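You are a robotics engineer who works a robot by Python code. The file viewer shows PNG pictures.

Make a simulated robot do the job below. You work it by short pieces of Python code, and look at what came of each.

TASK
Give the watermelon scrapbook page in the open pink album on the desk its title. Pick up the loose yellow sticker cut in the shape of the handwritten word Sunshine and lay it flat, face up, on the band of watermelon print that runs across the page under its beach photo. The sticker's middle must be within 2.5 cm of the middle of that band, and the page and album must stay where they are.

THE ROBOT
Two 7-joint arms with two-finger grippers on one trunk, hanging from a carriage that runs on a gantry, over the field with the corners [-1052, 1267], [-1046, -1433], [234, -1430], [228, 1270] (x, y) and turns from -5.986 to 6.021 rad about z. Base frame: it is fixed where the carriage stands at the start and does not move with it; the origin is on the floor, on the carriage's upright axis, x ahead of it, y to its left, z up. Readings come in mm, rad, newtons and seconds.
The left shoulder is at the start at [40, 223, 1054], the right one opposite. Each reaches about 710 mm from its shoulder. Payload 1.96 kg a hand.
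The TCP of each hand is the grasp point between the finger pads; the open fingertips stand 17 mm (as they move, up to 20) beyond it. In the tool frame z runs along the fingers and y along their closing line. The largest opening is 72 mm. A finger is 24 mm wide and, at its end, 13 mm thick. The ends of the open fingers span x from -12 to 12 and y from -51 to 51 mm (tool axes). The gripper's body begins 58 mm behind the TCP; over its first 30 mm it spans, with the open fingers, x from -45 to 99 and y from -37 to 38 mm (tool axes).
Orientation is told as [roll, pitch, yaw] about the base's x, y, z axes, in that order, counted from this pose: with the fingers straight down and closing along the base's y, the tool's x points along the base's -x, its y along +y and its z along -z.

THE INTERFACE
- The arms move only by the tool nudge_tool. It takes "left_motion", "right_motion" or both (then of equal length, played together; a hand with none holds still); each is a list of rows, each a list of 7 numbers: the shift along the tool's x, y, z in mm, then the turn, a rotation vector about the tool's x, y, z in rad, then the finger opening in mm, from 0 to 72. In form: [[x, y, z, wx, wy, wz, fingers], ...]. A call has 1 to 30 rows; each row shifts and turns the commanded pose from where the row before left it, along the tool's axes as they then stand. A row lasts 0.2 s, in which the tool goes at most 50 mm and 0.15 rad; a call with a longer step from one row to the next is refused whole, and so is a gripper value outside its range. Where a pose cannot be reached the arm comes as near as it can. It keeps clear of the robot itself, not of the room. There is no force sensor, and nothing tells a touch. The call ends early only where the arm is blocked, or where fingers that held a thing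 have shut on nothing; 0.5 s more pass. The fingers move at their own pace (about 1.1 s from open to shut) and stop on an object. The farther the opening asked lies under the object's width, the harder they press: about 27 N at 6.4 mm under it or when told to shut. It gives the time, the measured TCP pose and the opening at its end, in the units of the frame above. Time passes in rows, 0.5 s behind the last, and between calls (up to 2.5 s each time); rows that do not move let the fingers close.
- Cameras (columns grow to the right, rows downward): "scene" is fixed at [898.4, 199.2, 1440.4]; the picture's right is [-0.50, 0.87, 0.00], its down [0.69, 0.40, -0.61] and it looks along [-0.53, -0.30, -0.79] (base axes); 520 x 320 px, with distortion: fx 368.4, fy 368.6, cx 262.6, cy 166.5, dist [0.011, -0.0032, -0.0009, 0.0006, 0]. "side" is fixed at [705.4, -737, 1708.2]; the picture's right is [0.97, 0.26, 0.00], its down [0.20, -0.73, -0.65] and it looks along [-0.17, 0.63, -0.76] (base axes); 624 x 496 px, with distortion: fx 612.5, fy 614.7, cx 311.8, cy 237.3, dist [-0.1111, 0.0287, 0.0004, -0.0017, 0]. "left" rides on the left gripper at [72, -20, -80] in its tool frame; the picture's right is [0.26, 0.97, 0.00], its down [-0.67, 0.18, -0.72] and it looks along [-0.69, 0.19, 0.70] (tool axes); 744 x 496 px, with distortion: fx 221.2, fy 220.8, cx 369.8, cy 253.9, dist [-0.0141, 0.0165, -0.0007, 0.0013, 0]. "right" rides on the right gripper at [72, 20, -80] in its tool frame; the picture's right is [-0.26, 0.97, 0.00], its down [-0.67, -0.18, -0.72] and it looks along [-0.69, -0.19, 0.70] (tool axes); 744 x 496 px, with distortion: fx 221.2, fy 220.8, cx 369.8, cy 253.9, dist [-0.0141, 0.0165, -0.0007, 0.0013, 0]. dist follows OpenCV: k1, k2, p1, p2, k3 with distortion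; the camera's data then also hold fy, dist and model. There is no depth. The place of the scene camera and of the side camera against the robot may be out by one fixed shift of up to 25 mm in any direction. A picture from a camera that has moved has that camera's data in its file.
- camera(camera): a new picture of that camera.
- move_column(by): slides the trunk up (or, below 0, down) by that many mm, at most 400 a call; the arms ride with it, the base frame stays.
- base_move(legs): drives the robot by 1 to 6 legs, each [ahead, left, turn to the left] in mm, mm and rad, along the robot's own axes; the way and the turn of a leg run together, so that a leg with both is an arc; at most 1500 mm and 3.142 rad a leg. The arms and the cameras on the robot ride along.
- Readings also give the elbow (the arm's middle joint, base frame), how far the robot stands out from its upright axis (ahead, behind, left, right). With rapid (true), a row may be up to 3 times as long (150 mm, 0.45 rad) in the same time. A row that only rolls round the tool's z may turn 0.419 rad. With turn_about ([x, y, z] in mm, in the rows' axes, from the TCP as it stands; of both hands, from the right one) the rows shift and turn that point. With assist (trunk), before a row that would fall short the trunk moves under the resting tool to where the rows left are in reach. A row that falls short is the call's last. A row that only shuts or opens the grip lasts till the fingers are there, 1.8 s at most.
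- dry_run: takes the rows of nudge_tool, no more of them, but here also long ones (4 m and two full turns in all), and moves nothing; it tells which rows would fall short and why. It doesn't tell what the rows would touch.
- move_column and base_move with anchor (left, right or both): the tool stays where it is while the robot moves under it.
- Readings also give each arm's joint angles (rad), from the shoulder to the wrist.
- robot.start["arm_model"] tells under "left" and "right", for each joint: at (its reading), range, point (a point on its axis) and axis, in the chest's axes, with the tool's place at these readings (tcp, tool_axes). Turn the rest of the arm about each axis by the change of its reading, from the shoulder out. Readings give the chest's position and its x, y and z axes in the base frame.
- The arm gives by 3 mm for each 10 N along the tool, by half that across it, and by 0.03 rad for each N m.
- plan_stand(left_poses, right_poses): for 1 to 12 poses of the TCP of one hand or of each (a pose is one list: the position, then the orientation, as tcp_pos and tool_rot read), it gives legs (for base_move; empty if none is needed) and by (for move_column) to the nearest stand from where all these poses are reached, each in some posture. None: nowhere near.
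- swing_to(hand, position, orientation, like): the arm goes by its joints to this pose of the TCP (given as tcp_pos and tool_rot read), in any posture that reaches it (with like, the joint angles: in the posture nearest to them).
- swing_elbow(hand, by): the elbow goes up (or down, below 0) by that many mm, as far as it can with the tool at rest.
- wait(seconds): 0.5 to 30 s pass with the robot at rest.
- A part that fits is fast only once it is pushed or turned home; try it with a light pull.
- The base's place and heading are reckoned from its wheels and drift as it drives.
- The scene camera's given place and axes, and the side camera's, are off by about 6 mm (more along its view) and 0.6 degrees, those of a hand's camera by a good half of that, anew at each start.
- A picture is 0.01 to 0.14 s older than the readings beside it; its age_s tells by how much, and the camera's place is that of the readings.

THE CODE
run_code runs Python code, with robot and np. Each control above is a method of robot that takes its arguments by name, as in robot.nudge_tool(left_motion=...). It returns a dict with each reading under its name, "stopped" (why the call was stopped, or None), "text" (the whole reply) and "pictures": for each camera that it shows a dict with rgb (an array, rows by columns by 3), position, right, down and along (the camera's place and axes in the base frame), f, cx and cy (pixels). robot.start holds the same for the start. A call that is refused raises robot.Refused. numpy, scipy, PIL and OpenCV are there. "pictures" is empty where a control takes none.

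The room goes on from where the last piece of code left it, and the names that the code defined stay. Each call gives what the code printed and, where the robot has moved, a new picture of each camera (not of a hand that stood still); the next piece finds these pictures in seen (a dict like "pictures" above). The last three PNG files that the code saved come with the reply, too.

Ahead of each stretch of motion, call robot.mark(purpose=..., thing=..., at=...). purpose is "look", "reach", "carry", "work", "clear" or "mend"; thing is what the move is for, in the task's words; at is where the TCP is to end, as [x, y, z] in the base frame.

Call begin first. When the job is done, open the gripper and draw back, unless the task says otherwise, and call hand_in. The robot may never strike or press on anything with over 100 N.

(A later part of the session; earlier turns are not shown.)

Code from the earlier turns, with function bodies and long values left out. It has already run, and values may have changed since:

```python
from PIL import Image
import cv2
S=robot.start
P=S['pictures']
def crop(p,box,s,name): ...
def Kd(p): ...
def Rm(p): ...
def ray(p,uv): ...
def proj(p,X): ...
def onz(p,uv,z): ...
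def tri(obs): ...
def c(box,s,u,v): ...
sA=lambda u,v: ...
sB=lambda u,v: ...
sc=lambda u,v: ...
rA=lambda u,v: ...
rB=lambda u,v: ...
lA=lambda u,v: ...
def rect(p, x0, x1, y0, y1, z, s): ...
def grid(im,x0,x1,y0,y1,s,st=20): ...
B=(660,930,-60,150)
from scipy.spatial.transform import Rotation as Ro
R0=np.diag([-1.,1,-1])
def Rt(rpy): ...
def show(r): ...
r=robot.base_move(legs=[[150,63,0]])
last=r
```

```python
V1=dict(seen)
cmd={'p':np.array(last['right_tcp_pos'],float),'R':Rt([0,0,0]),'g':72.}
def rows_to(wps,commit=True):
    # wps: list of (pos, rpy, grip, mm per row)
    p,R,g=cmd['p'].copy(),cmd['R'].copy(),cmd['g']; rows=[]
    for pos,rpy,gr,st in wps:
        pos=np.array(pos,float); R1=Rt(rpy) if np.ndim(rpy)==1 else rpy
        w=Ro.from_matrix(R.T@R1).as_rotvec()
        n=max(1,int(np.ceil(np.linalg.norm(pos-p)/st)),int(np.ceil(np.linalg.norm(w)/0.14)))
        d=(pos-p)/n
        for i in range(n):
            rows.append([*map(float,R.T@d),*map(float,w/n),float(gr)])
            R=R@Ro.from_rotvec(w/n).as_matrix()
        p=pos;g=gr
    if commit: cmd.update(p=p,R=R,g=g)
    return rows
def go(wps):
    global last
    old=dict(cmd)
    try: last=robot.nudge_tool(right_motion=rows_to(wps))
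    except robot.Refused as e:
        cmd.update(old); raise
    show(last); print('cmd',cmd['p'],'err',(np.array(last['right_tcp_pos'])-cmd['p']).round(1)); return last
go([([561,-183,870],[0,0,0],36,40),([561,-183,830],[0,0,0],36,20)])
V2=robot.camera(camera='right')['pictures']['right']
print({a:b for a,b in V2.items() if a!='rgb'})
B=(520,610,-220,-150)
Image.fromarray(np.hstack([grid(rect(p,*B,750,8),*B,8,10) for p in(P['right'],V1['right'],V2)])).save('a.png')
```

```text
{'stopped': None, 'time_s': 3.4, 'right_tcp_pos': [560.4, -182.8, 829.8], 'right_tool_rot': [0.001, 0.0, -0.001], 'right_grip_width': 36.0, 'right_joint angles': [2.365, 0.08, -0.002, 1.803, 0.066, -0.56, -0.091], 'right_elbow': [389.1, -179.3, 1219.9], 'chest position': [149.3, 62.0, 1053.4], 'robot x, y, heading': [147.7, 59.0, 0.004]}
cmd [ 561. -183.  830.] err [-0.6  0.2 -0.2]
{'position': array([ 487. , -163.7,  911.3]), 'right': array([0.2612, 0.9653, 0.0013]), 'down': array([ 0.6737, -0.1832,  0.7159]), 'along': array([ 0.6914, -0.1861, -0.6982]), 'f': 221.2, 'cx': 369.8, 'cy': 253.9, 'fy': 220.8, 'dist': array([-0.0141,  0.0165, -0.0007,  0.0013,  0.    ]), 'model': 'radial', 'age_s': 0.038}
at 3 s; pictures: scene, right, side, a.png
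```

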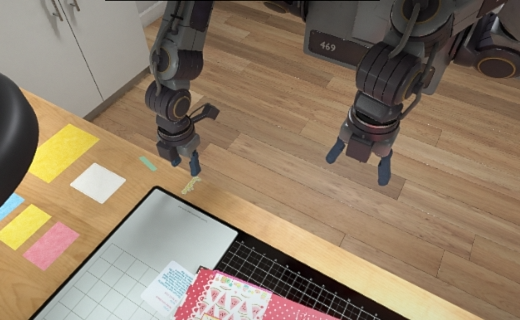

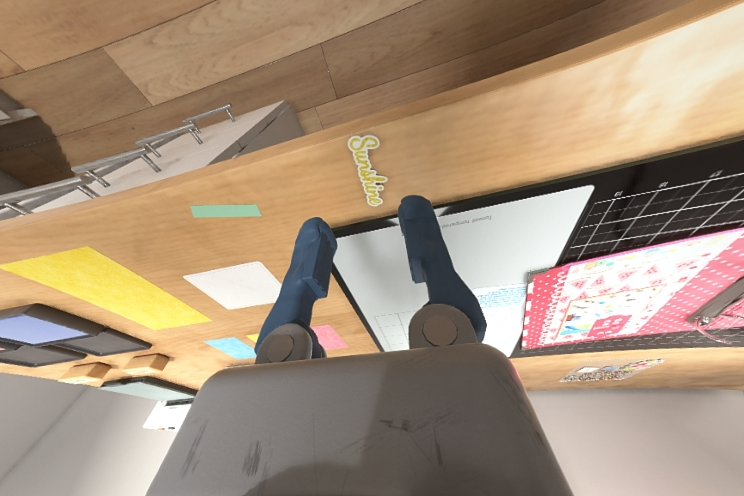

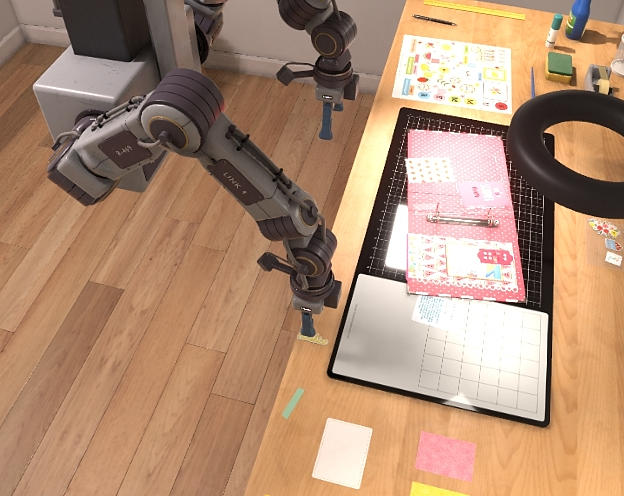

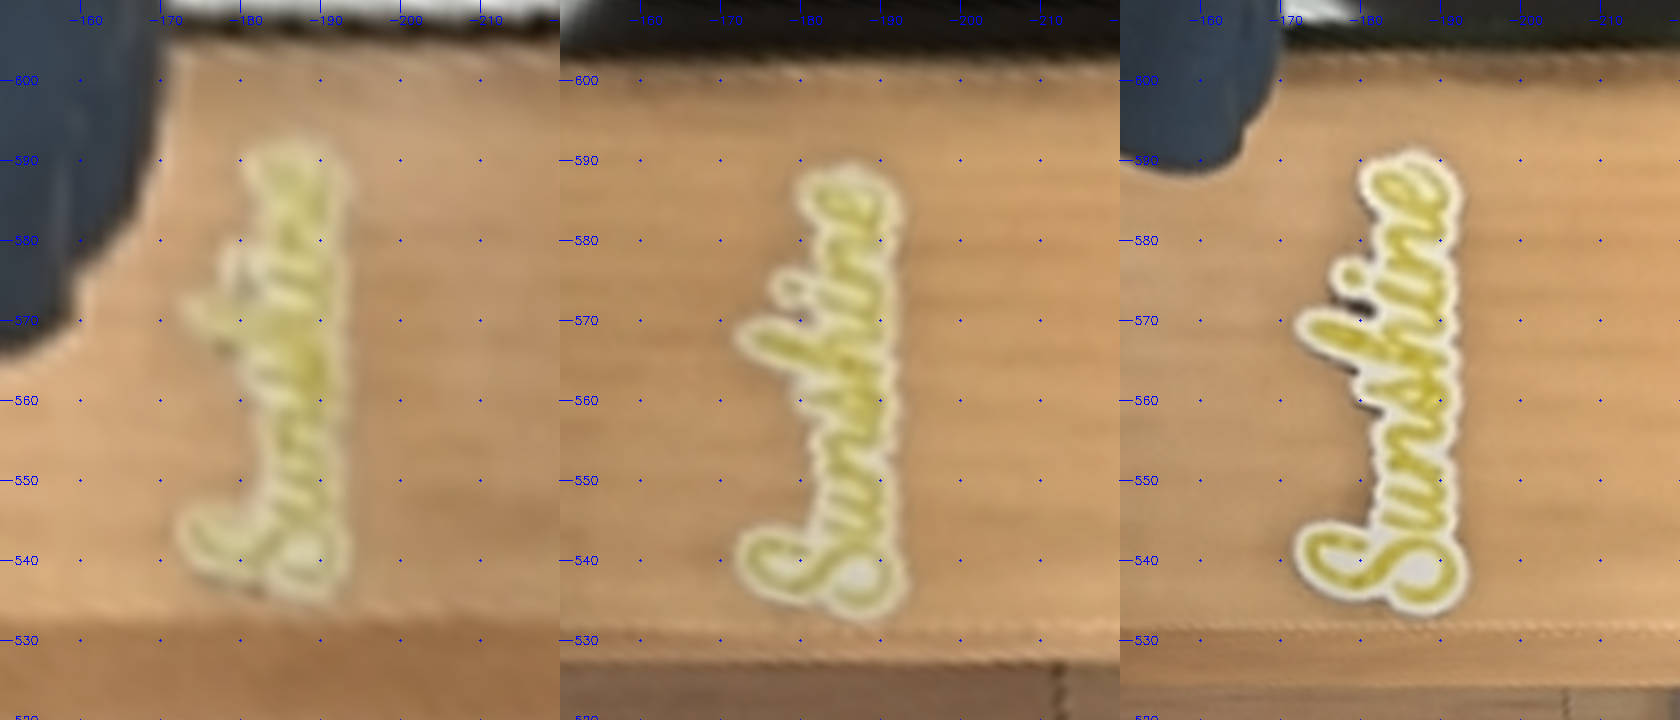

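```python
def avgpic(cam,n=6):
    ps=[robot.camera(camera=cam)['pictures'][cam] for i in range(n)]
    p=dict(ps[0]); p['rgb']=np.mean([q['rgb'] for q in ps],0).round().astype(np.uint8); return p
V2=avgpic('right')
crop(V2,(285,120,455,310),6,'a.png')
crop(V1['left'],(0,0,100,110),10,'b.png')
S2=avgpic('scene',3)
crop(S2,(150,120,220,200),12,'c.png')
# desk height from textured plane between V1 and V2, P
def gray(a): 
    g=cv2.cvtColor(a,cv2.COLOR_RGB2LAB).astype(np.float32); return g[...,0]-2*g[...,1]
for nm,B in (('sticker',(530,596,-200,-168)),('green',(535,585,-330,-255)),('white',(600,700,-380,-270))):
  for z in (744,747,750,753):
    a=gray(rect(V1['right'],*B,z,4));b=gray(rect(V2,*B,z,4));c0=gray(rect(P['right'],*B,z,4))
    out=[]
    for o in (a,c0):
      W=np.eye(2,3,dtype=np.float32)
      try:
        cc,W=cv2.findTransformECC(cv2.GaussianBlur(b,(0,0),4),cv2.GaussianBlur(o,(0,0),3),W,cv2.MOTION_AFFINE,(3,200,1e-6))
        m=np.array([b.shape[1]/2,b.shape[0]/2,1]); out.append((round(cc,2),((W@m-m[:2])/4).round(2),np.diag(W).round(3)))
      except Exception as e: out.append(None)
    print(nm,z,out)
```

```text
sticker 744 [(0.97, array([-0.65,  2.64]), array([0.995, 0.96 ], dtype=float32)), (0.94, array([-1.31, -3.3 ]), array([0.992, 0.962], dtype=float32))]
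sticker 747 [(0.97, array([-0.45,  1.94]), array([1.006, 0.969], dtype=float32)), (0.93, array([-0.43, -2.59]), array([0.969, 0.97 ], dtype=float32))]
sticker 750 [(0.97, array([-0.23,  1.22]), array([1.016, 0.977], dtype=float32)), (0.93, array([ 0.37, -1.97]), array([0.97 , 0.981], dtype=float32))]
sticker 753 [(0.97, array([-0.01,  0.46]), array([1.028, 0.986], dtype=float32)), (0.92, array([ 1.16, -1.35]), array([0.978, 0.987], dtype=float32))]
green 744 [(1.0, array([-3.74,  2.05]), array([0.979, 0.967], dtype=float32)), (0.98, array([-4.87, -2.85]), array([0.755, 0.993], dtype=float32))]
green 747 [(1.0, array([-2.51,  1.37]), array([0.982, 0.976], dtype=float32)), (0.98, array([-3.36, -2.19]), array([0.737, 1.017], dtype=float32))]
green 750 [(0.99, array([-1.28,  0.65]), array([0.99 , 0.986], dtype=float32)), (0.98, array([-2.03, -1.78]), array([0.754, 1.031], dtype=float32))]
green 753 [(1.0, array([-0.01, -0.09]), array([0.999, 0.997], dtype=float32)), (0.98, array([ 0.53, -1.18]), array([0.863, 1.045], dtype=float32))]
white 744 [(0.88, array([  0.55, -55.26]), array([0.089, 3.593], dtype=float32)), (0.85, array([1452.74,   62.99]), array([88.443,  1.658], dtype=float32))]
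white 747 [(0.88, array([ -0.91, -17.55]), array([0.194, 1.794], dtype=float32)), (0.96, array([-19.87, -14.99]), array([7.129, 1.742], dtype=float32))]
white 750 [(0.86, array([-1.69, -2.02]), array([0.158, 0.997], dtype=float32)), (0.95, array([  0.75, -18.88]), array([7.813, 1.809], dtype=float32))]
white 753 [(0.87, array([-2.67, -2.27]), array([0.148, 0.959], dtype=float32)), None]
at 3 s; pictures: a.png, b.png, c.png
```

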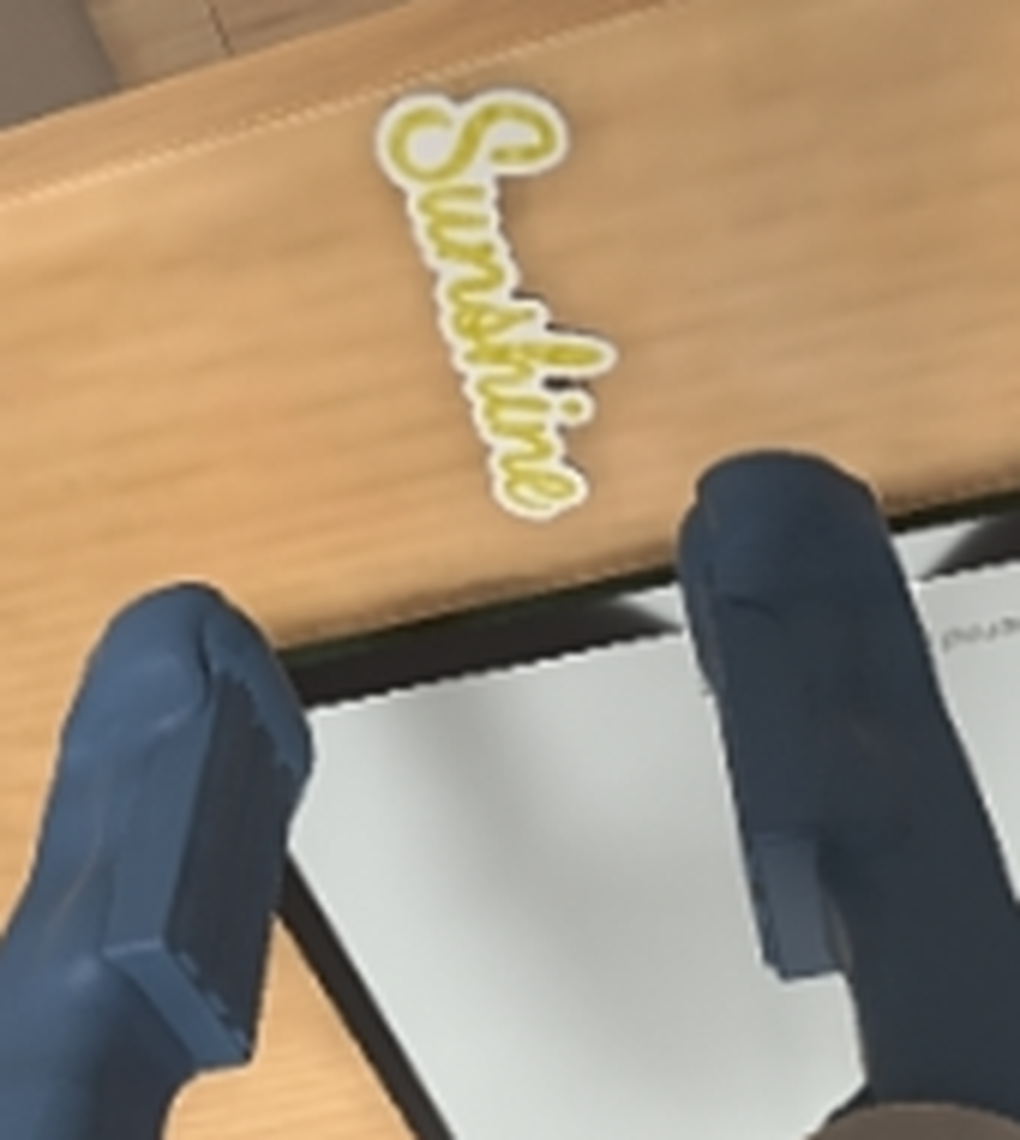

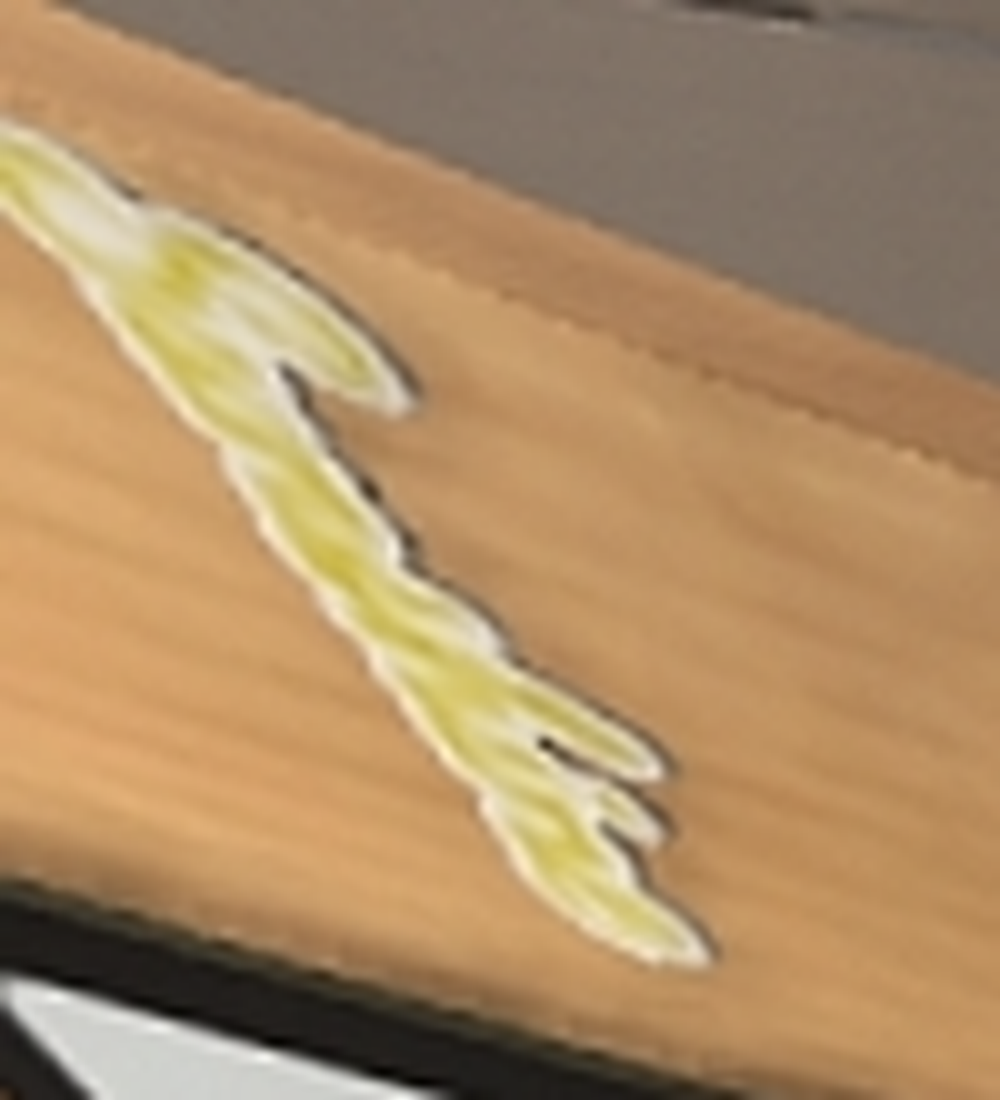

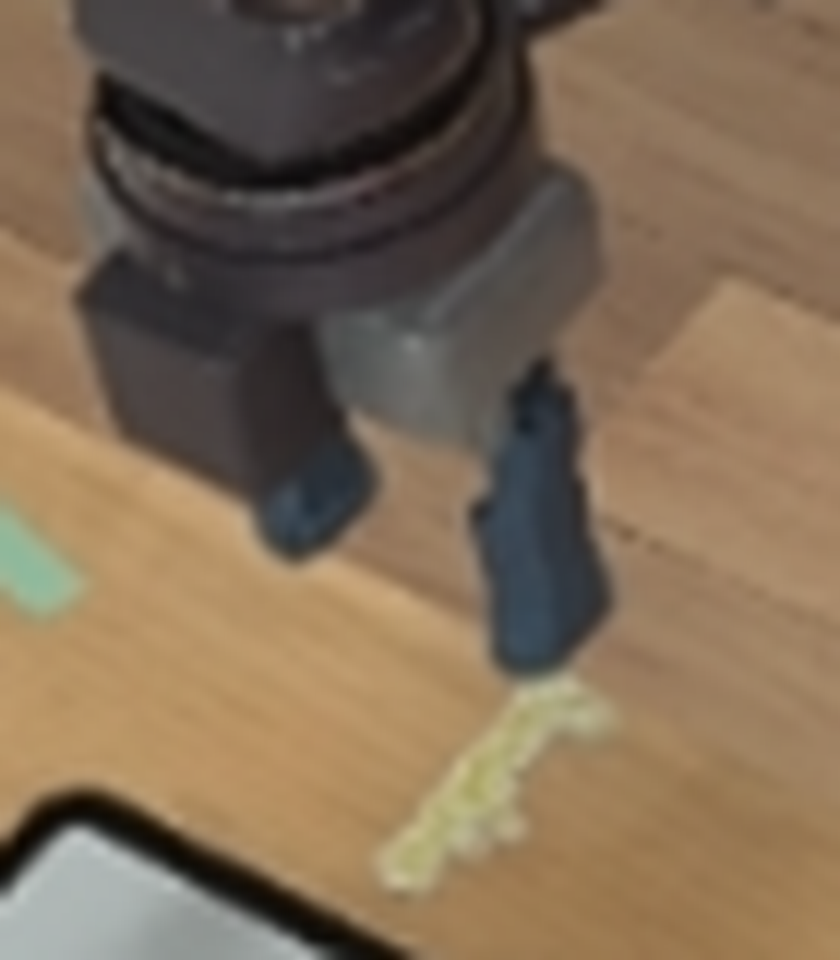

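```python
def toolcam(p,r):
    R=Rt(r['right_tool_rot']);t=np.array(r['right_tcp_pos']);q=dict(p)
    q['position']=R.T@(p['position']-t)
    for k in('right','down','along'): q[k]=R.T@p[k]
    return q
T2=toolcam(V2,last);T0=toolcam(P['right'],S)
print({k:T2[k].round(3) for k in('position','right','down','along')})
print({k:T0[k].round(3) for k in('position','right','down','along')})
def mirror(q):
    m=dict(q);M=np.array([1,-1,1.])
    for k in('position','right','down','along'): m[k]=q[k]*M
    return m
def sym(q,uvR,uvL): return tri([(q,uvR),(mirror(q),uvL)])
print('hub',sym(T2,c((230,170),4,841,642),c((230,170),4,201,712)))
print('pad upper corner 36',sym(T2,c((285,120),6,752,838),c((285,120),6,162,945)))
print('pad upper corner 72',sym(T2,c((230,170),4,809,347),c((230,170),4,250,442)))
print('pad lower corner 36',sym(T2,c((285,120),6,712,597),c((285,120),6,220,672)))
print('tip 36',sym(T2,c((285,120),6,770,452),c((285,120),6,185,583)))
def bright(p,box,s,name,g=0.55):
    a=(255*(p['rgb']/255.)**g); a=np.clip((a-70)*2.2,0,255).astype(np.uint8); crop(a,box,s,name)
bright(V2,(290,210,345,305),12,'a.png'); bright(V2,(390,190,445,290),12,'b.png')
```

```text
{'position': array([ 73.419,  19.108, -81.481]), 'right': array([-0.26 ,  0.966, -0.   ]), 'down': array([-0.674, -0.182, -0.716]), 'along': array([-0.692, -0.186,  0.698])}
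{'position': array([ 72.819,  18.909, -82.081]), 'right': array([-0.262,  0.965, -0.   ]), 'down': array([-0.674, -0.183, -0.716]), 'along': array([-0.691, -0.187,  0.698])}
hub (array([ 18.7,  22.2, -56.9]), [0.1, 0.1])
pad upper corner 36 (array([ 17.6,  17.9, -31.3]), [0.1, 0.1])
pad upper corner 72 (array([ 18.7,  25. , -32.3]), [0.2, 0.2])
pad lower corner 36 (array([17.5, 18. , -7.1]), [1.1, 1.1])
tip 36 (array([16.8, 24.2,  8.5]), [0.2, 0.2])
at 3 s; pictures: a.png, b.png
```

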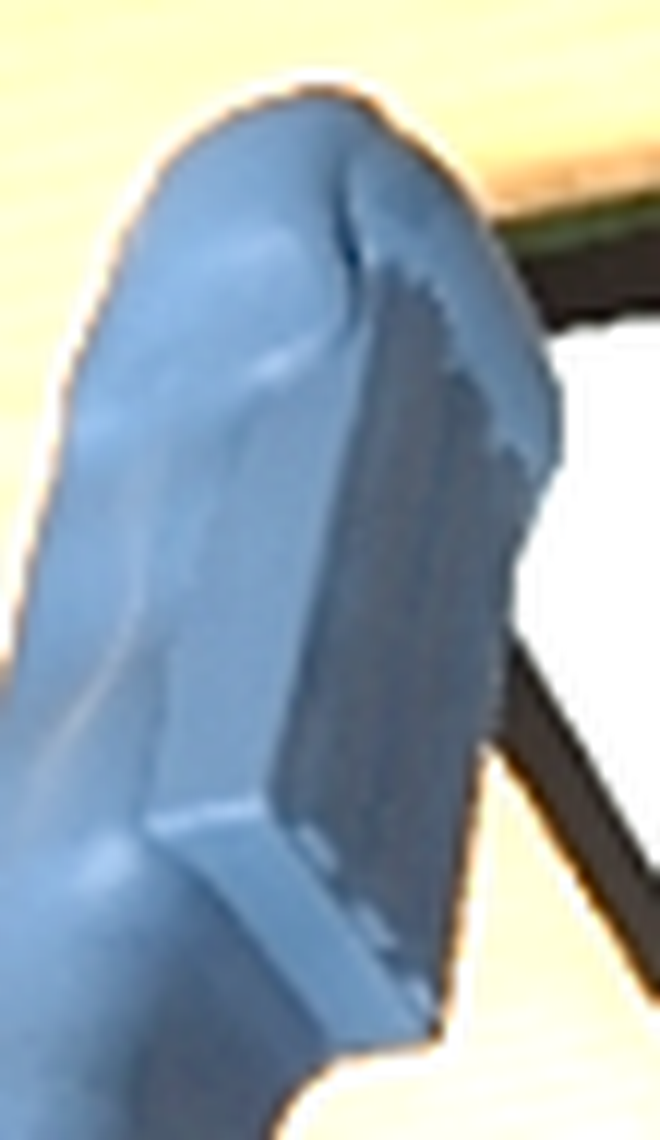

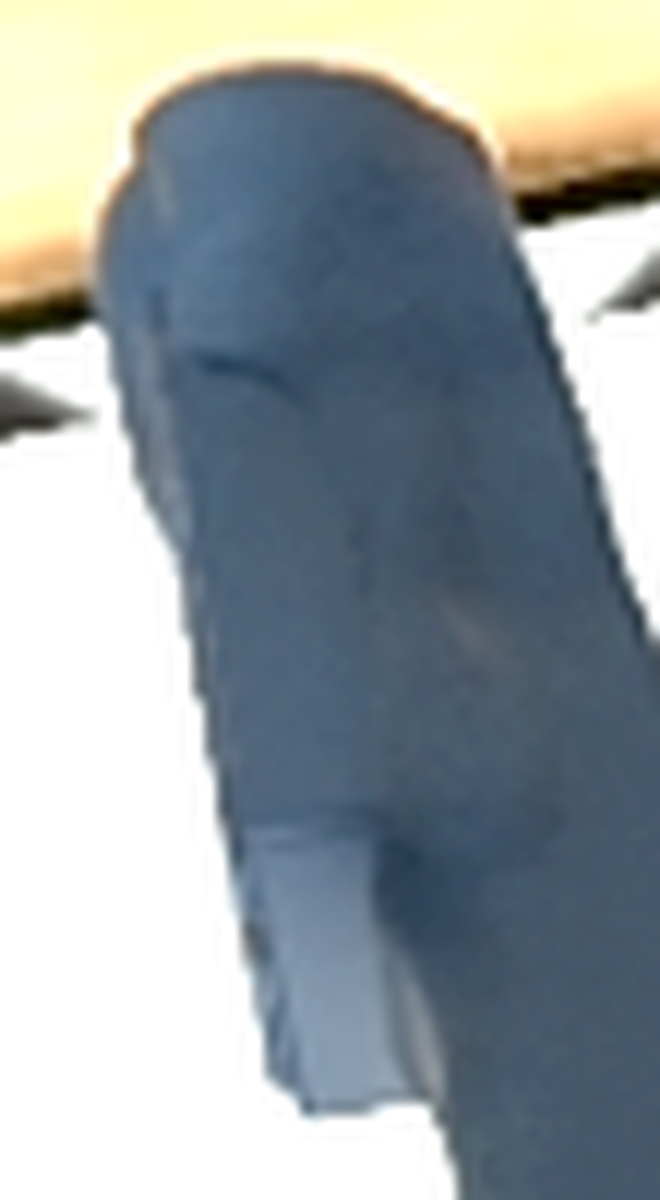

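```python
robot.mark(purpose='reach',thing='yellow Sunshine sticker',at=[567.5,-180.5,771])
go([([567.5,-180.5,790],[0,0,0],30,21),([567.5,-180.5,777],[0,0,0],30,7)])
V3=avgpic('right',4); L3=last
crop(V3,(285,150,455,310),6,'a.png')
print(V3['position'])
B=(520,610,-220,-150)
Image.fromarray(np.hstack([grid(rect(p,*B,754,8),*B,8,10) for p in(V2,V3)])).save('b.png')
def reg(pa,pb,B,z,s=4,sig=2,mode=cv2.MOTION_EUCLIDEAN):
    a=gray(rect(pa,*B,z,s));b=gray(rect(pb,*B,z,s));W=np.eye(2,3,dtype=np.float32)
    cc,W=cv2.findTransformECC(cv2.GaussianBlur(a,(0,0),sig),cv2.GaussianBlur(b,(0,0),sig),W,mode,(3,200,1e-6))
    m=np.array([b.shape[1]/2,b.shape[0]/2,1]); d=(W@m-m[:2])/s
    return round(cc,2),(-d[::-1]).round(2),round(float(W[1,0]),3)
for nm,B in (('sticker',(530,556,-196,-168)),('green',(535,585,-330,-255))):
  for z in (750,752,754,756): print(nm,z,reg(V2,V3,B,z))
```

```text
{'stopped': None, 'time_s': 4.7, 'right_tcp_pos': [566.0, -180.6, 777.4], 'right_tool_rot': [0.001, 0.0, -0.001], 'right_grip_width': 29.8, 'right_joint angles': [2.185, 0.079, 0.009, 1.712, 0.059, -0.471, -0.086], 'right_elbow': [416.3, -180.8, 1181.3], 'chest position': [149.2, 62.0, 1053.4], 'robot x, y, heading': [147.8, 59.0, 0.004]}
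cmd [ 567.5 -180.5  777. ] err [-1.5 -0.1  0.4]
[ 493.3 -162.   856.9]
sticker 750 (0.95, array([-0.69, -0.32]), 0.01)
sticker 752 (0.96, array([-0.87, -0.15]), 0.01)
sticker 754 (0.96, array([-1.12,  0.  ]), 0.009)
sticker 756 (0.96, array([-1.35,  0.18]), 0.004)
green 750 (1.0, array([-0.66, -0.3 ]), -0.008)
green 752 (1.0, array([-1.02,  0.53]), -0.006)
green 754 (1.0, array([-1.39,  1.35]), -0.004)
green 756 (1.0, array([-1.76,  2.16]), -0.003)
at 5 s; pictures: scene, right, side, a.png, b.png
```

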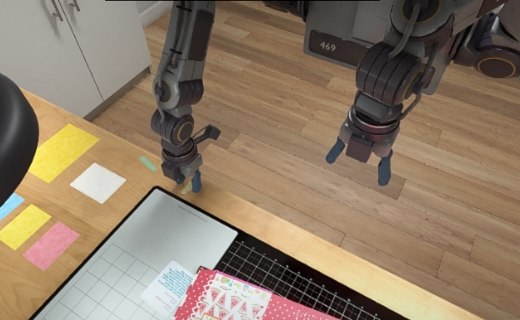

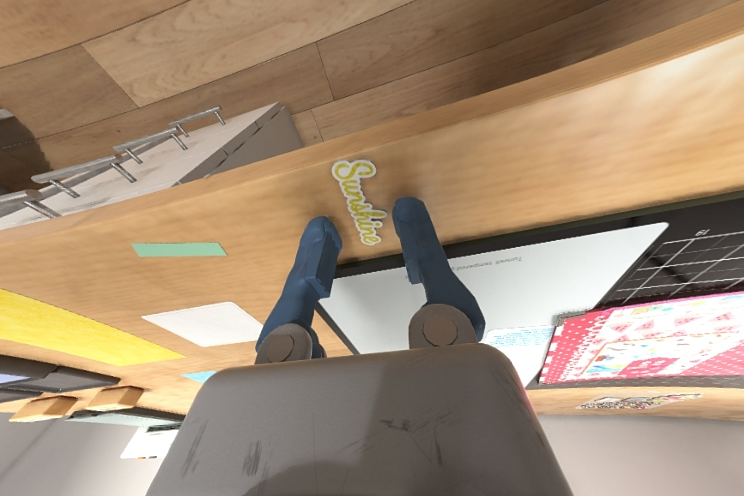

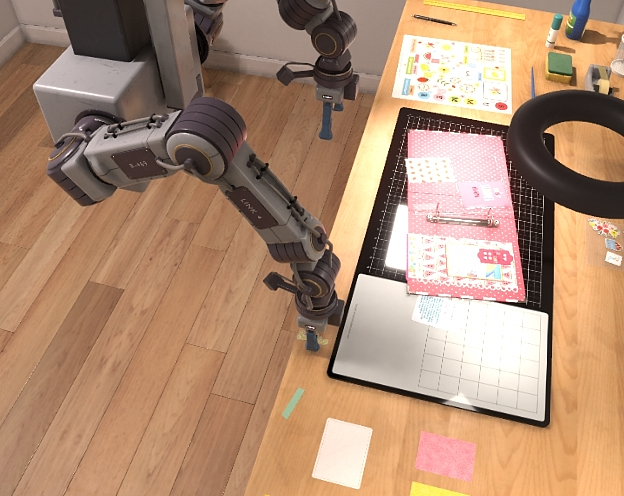

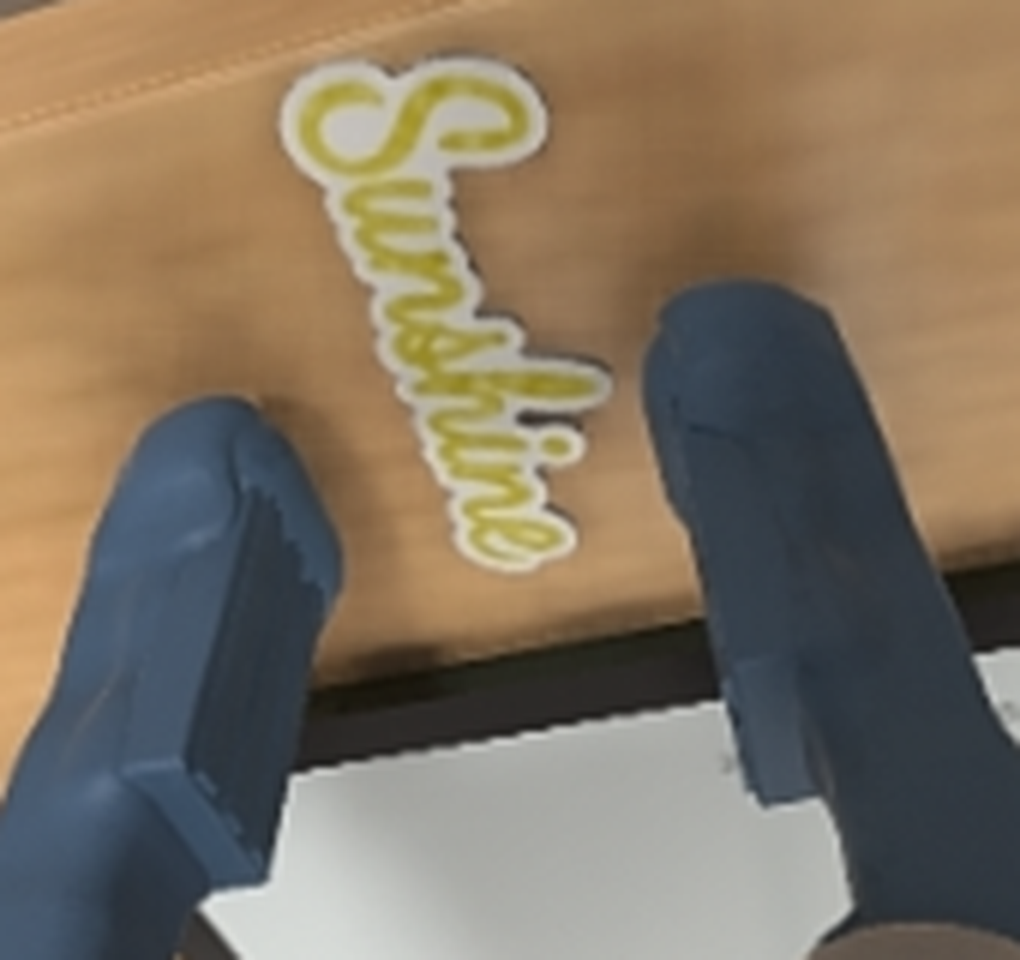

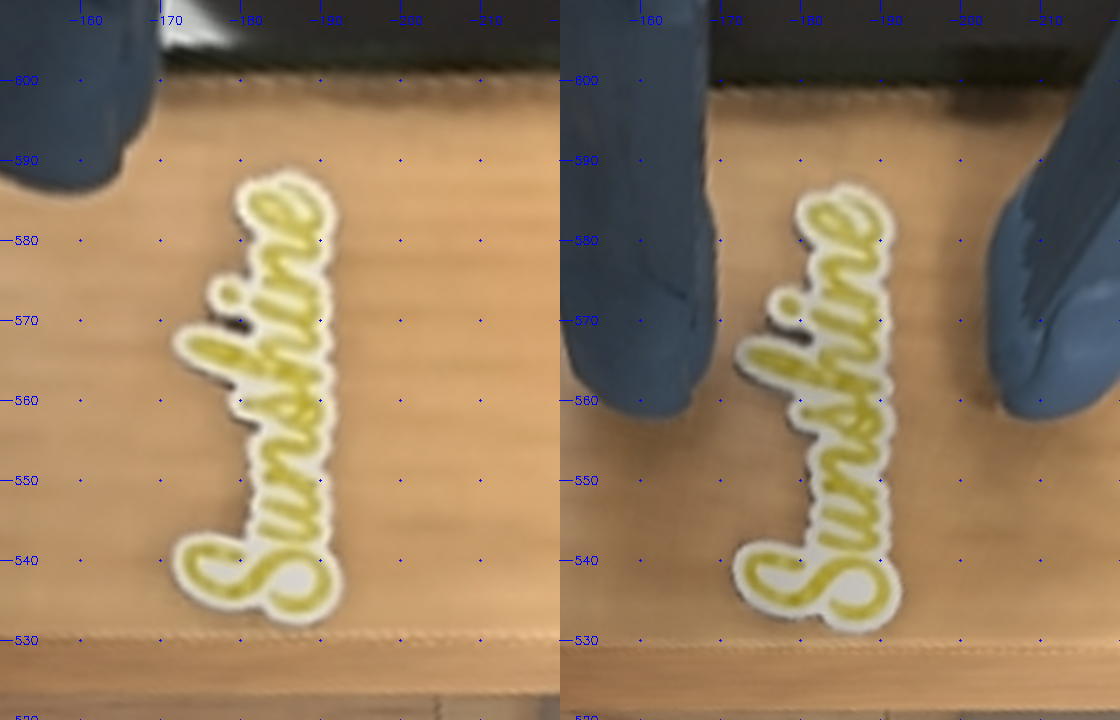

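```python
go([([567.5,-179.3,769],[0,0,0],26,3)])
V4=avgpic('right',4); L4=last
crop(V4,(285,150,455,310),6,'a.png')
print(V4['position'])
from scipy.optimize import least_squares
from scipy.ndimage import map_coordinates
def relpose(pa,pb,regs,z=752,init=(0,0,0)):
    # true shift/turn of camera b against camera a, from the desk's texture
    X=np.vstack([np.array([[x,y,z] for x in np.arange(B[0],B[1],1.) for y in np.arange(B[2],B[3],1.)]) for B in regs])
    def prep(p,sg):
        g=np.log(p['rgb'].astype(np.float32)+5); g=g[...,1]*2-g[...,0]
        return cv2.GaussianBlur(g,(0,0),sg)-cv2.GaussianBlur(g,(0,0),sg*4)
    x=np.array([*init,0,0,0.]); ua=proj(pa,X)
    for sg in (2.5,1.0):
        ga,gb=prep(pa,sg),prep(pb,sg); va=map_coordinates(ga,ua.T[::-1],order=1)
        def f(x):
            q=dict(pa);q['position']=pa['position']+x[:3];R=Ro.from_rotvec(x[3:]/100).as_matrix()
            for k in('right','down','along'):q[k]=R@pa[k]
            return np.r_[map_coordinates(gb,proj(q,X).T[::-1],order=1)-va,x[3:]*0.3]
        x=least_squares(f,x,diff_step=None,jac=lambda x:np.stack([(f(x+e*0.05)-f(x-e*0.05))/0.1 for e in np.eye(6)],1),max_nfev=15).x
    return x.round(2)
REG=[(525,590,-335,-250),(600,680,-370,-265),(525,625,-130,40)]
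print(relpose(V3,V4,REG,init=(0,1,-7)))
```

```text
{'stopped': None, 'time_s': 5.6, 'right_tcp_pos': [567.4, -179.5, 769.9], 'right_tool_rot': [0.001, 0.0, -0.001], 'right_grip_width': 26.2, 'right_joint angles': [2.159, 0.075, 0.012, 1.7, 0.058, -0.459, -0.082], 'right_elbow': [421.5, -180.6, 1177.2], 'chest position': [149.2, 62.0, 1053.4], 'robot x, y, heading': [147.7, 59.0, 0.004]}
cmd [ 567.5 -179.3  769. ] err [-0.1 -0.2  0.9]
[ 494.5 -160.7  849.7]
[ 0.54  1.5  -6.66 -0.18  0.64 -0.18]
at 6 s; pictures: scene, right, side, a.png
```

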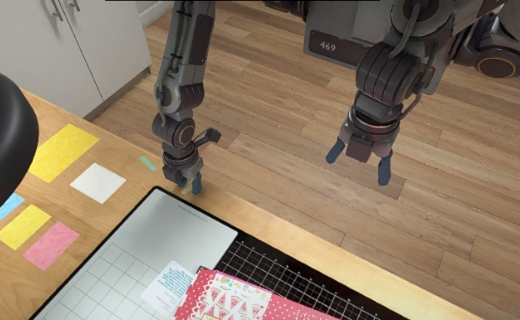

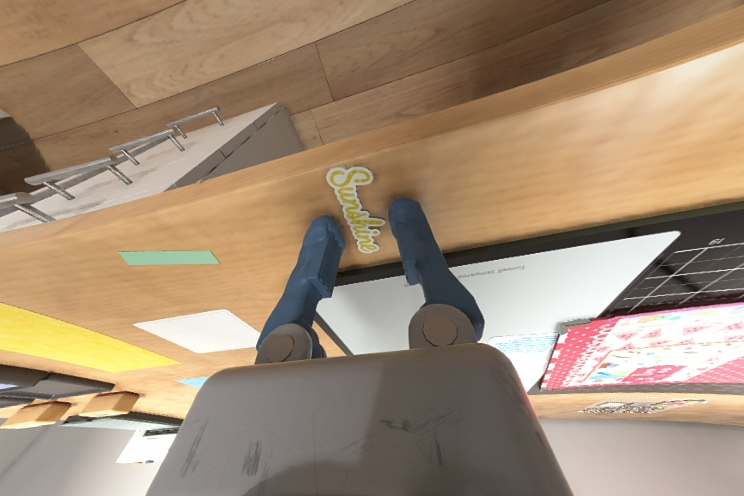

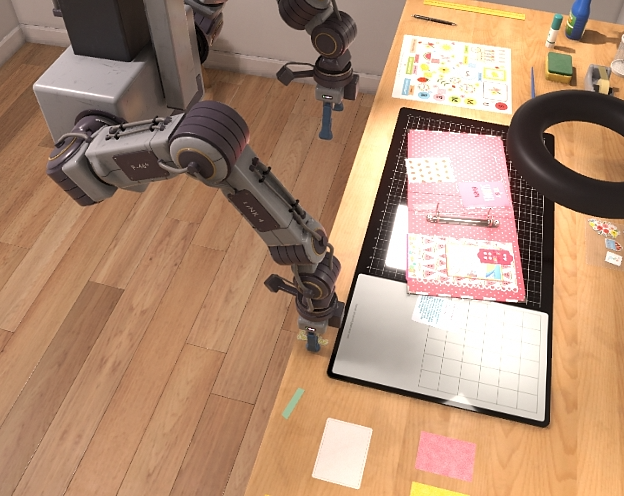

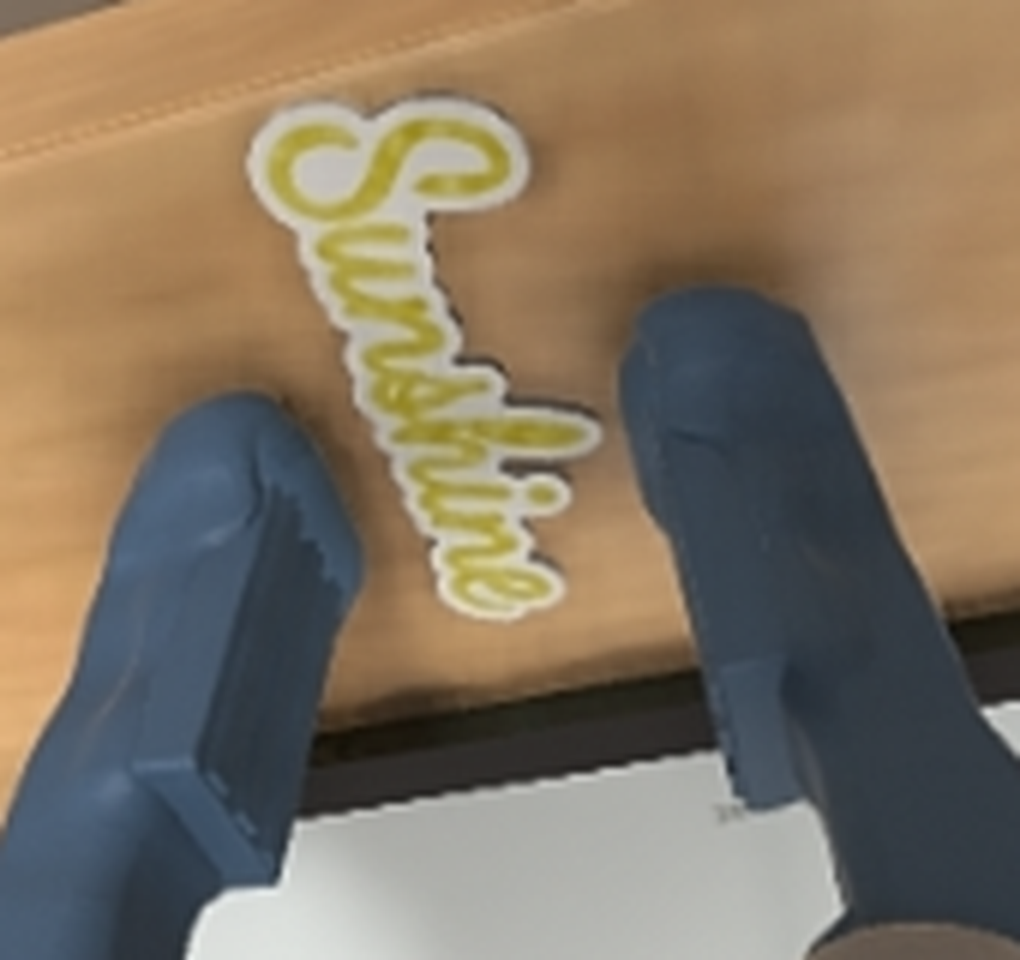

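```python
go([([567.5,-179.3,767.5],[0,0,0],26,3),([567.5,-179.3,767.5],[0,0,0],12,3)])
V5=avgpic('right',4); L5=last
crop(V5,(285,150,455,310),6,'a.png')
print(V5['position'])
print(relpose(V4,V5,REG))
```

```text
{'stopped': None, 'time_s': 6.6, 'right_tcp_pos': [566.8, -179.0, 769.3], 'right_tool_rot': [0.001, 0.0, -0.001], 'right_grip_width': 14.2, 'right_joint angles': [2.157, 0.075, 0.012, 1.698, 0.058, -0.457, -0.082], 'right_elbow': [421.5, -180.6, 1177.2], 'chest position': [149.3, 61.9, 1053.4], 'robot x, y, heading': [147.8, 59.0, 0.004]}
cmd [ 567.5 -179.3  767.5] err [-0.7  0.3  1.8]
[ 494.9 -160.7  850. ]
[ 0.06 -0.36 -0.08 -0.02  0.28 -0.13]
at 7 s; pictures: scene, right, side, a.png
```

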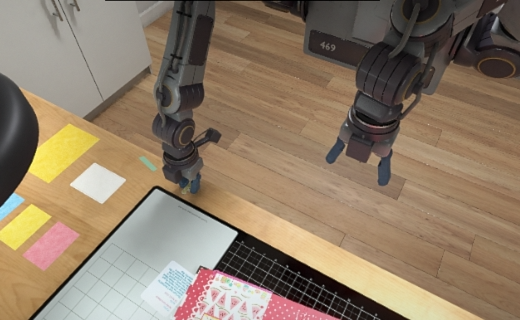

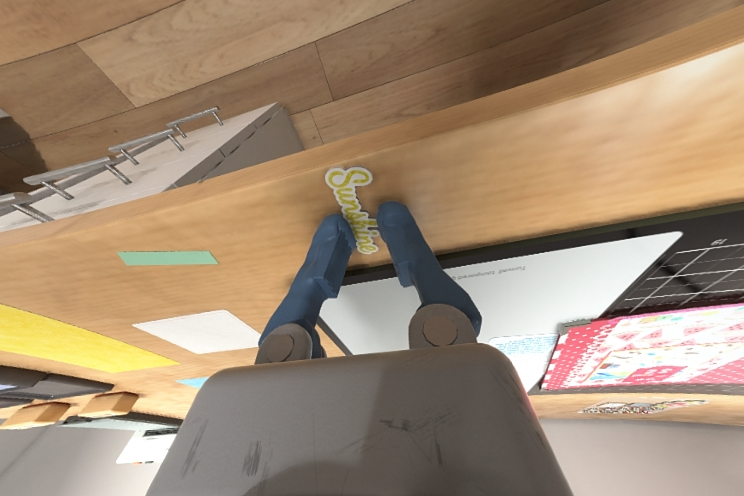

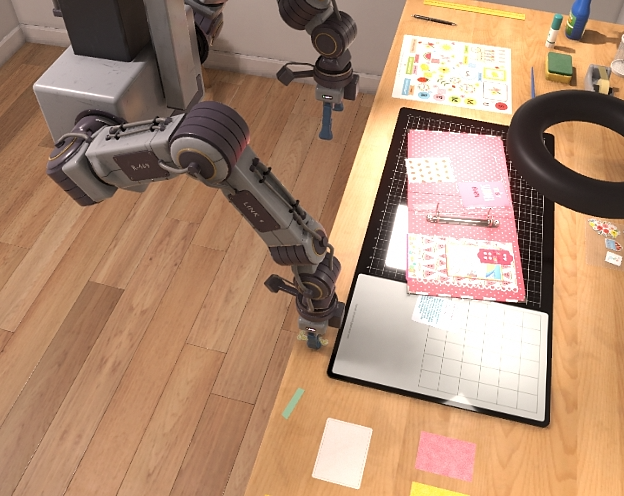

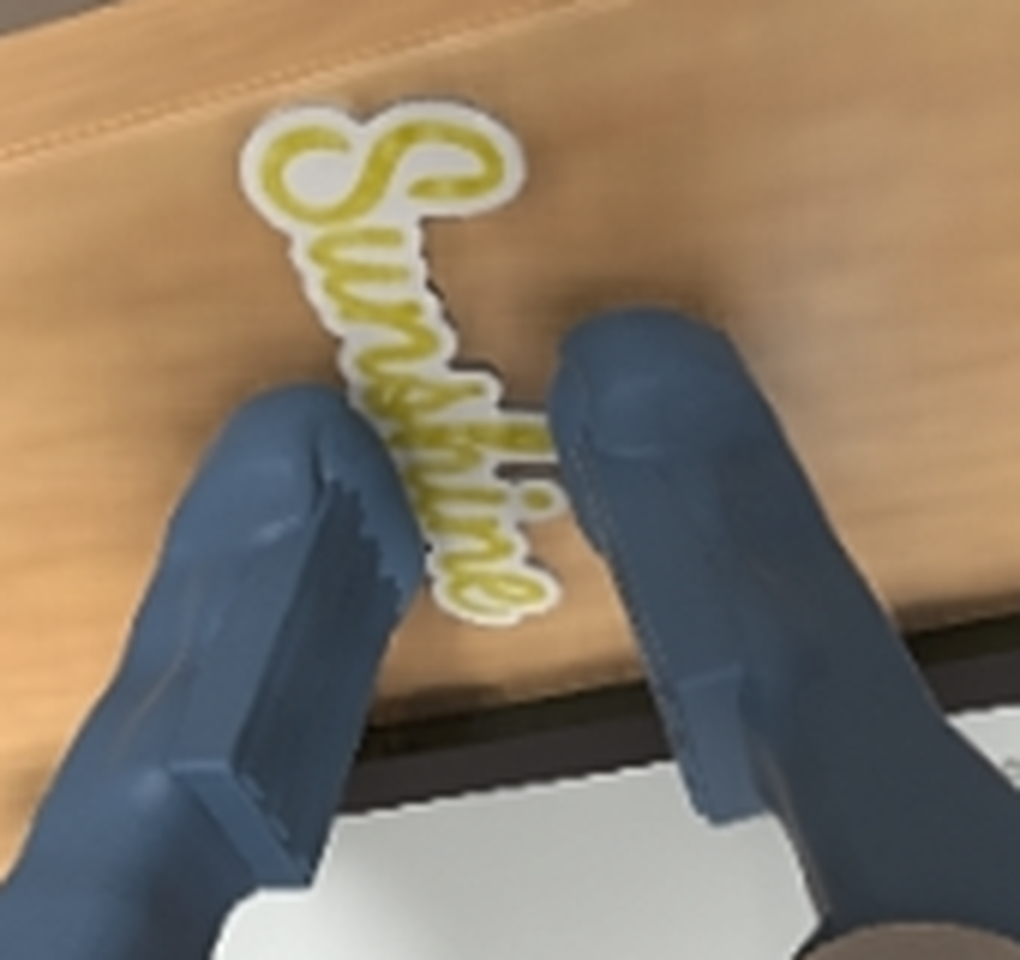

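```python
robot.mark(purpose='carry',thing='yellow Sunshine sticker',at=[567.5,-179.3,780])
go([([567.5,-179.3,772],[0,0,0],12,2.3),([567.5,-179.3,780],[0,0,0],12,4)])
V6=avgpic('right',4); L6=last
crop(V6,(285,150,455,310),6,'a.png')
```

```text
{'stopped': None, 'time_s': 7.9, 'right_tcp_pos': [566.4, -179.7, 780.2], 'right_tool_rot': [0.001, 0.0, -0.001], 'right_grip_width': 14.1, 'right_joint angles': [2.19, 0.075, 0.012, 1.714, 0.059, -0.476, -0.082], 'right_elbow': [419.4, -180.1, 1183.6], 'chest position': [149.3, 62.0, 1053.4], 'robot x, y, heading': [147.8, 59.0, 0.004]}
cmd [ 567.5 -179.3  780. ] err [-1.1 -0.4  0.2]
at 8 s; pictures: scene, right, side, a.png
```

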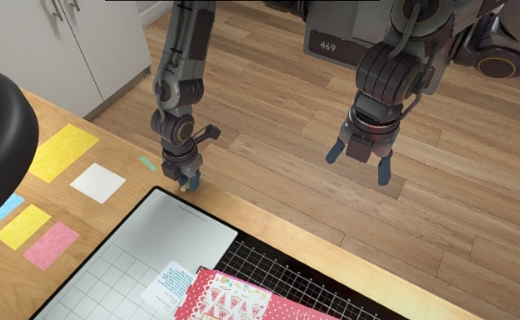

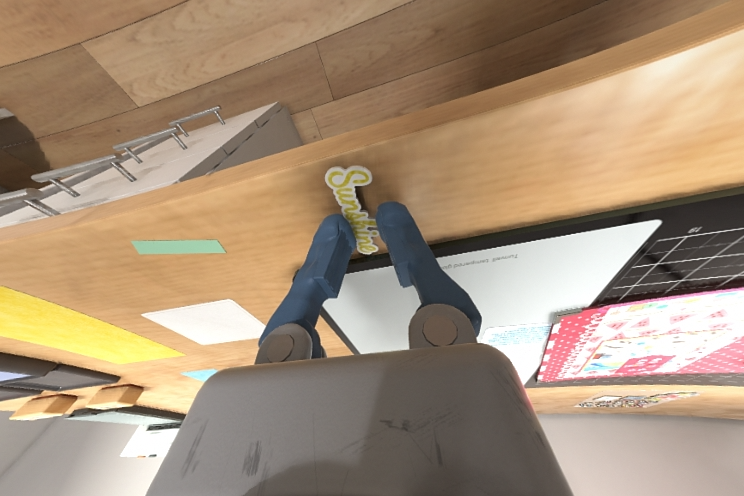

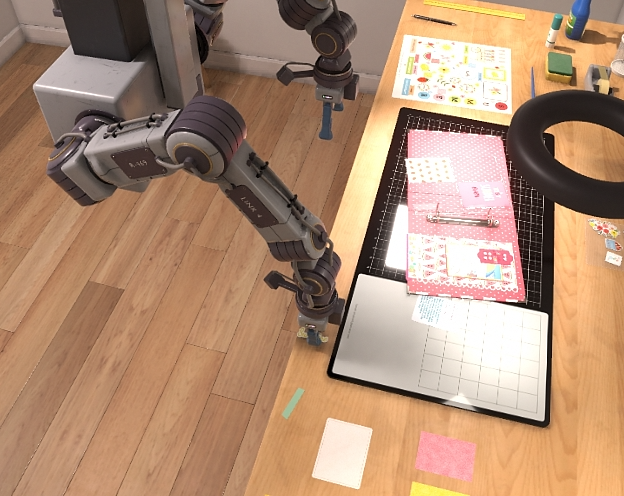

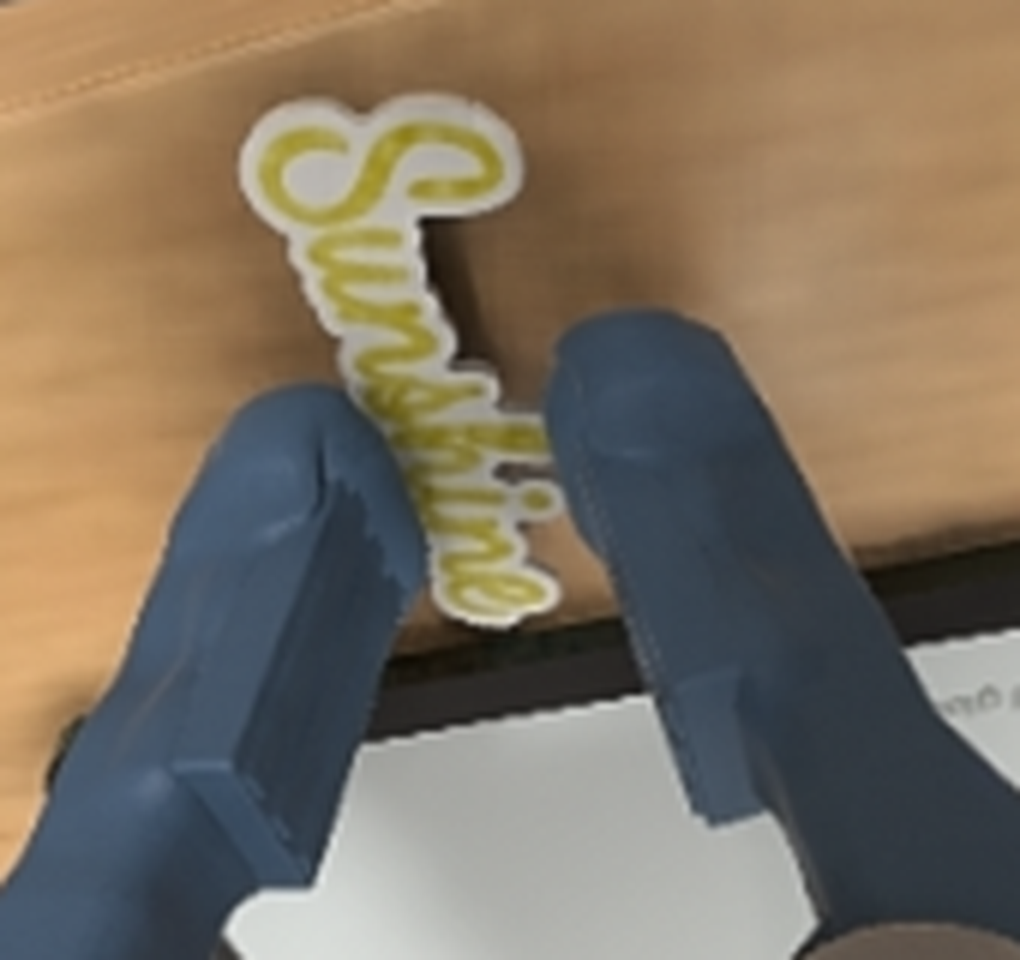

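```python
robot.mark(purpose='carry',thing='yellow Sunshine sticker',at=[743,41,782])
wps=[([572,-179.3,792],[0,0,-0.12],12,8),([660,-179.3,802],[0,0,-1.34],12,12),([668,-179.3,802],[0,0,-1.42],12,10)]
d=robot.dry_run(right_motion=rows_to(wps,False)); print(d['text'])
go(wps)
print(last['right_grip_width'])
V7=robot.camera(camera='right')['pictures']['right']
if last['stopped'] is None and last['right_grip_width']>13.2:
    last=robot.base_move(legs=[[75,220,0]]); show(last)
    cmd['p']=cmd['p']+[75,220,0]
V8=avgpic('right',4); L8=last
crop(V8,(285,150,455,310),6,'a.png')
Image.fromarray(V7['rgb']).save('b.png')
```

```text
every row is in reach
{'stopped': None, 'time_s': 11.0, 'right_tcp_pos': [667.1, -178.6, 801.0], 'right_tool_rot': [0.003, 0.006, -1.419], 'right_grip_width': 13.8, 'right_joint angles': [1.934, 0.136, 0.278, 1.049, 0.463, -0.843, 1.035], 'right_elbow': [440.9, -189.9, 1121.3], 'chest position': [149.3, 62.0, 1053.4], 'robot x, y, heading': [147.7, 59.0, 0.004]}
cmd [ 668.  -179.3  802. ] err [-0.9  0.7 -1. ]
13.8
{'stopped': None, 'time_s': 13.0, 'right_tcp_pos': [743.5, 41.0, 802.1], 'right_tool_rot': [0.003, 0.004, -1.417], 'right_grip_width': 13.8, 'right_joint angles': [1.934, 0.134, 0.276, 1.051, 0.464, -0.841, 1.035], 'right_elbow': [516.6, 30.6, 1121.1], 'chest position': [223.6, 282.8, 1054.5], 'robot x, y, heading': [226.0, 279.0, 0.003]}
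at 13 s; pictures: scene, right, left, side, a.png, b.png
```

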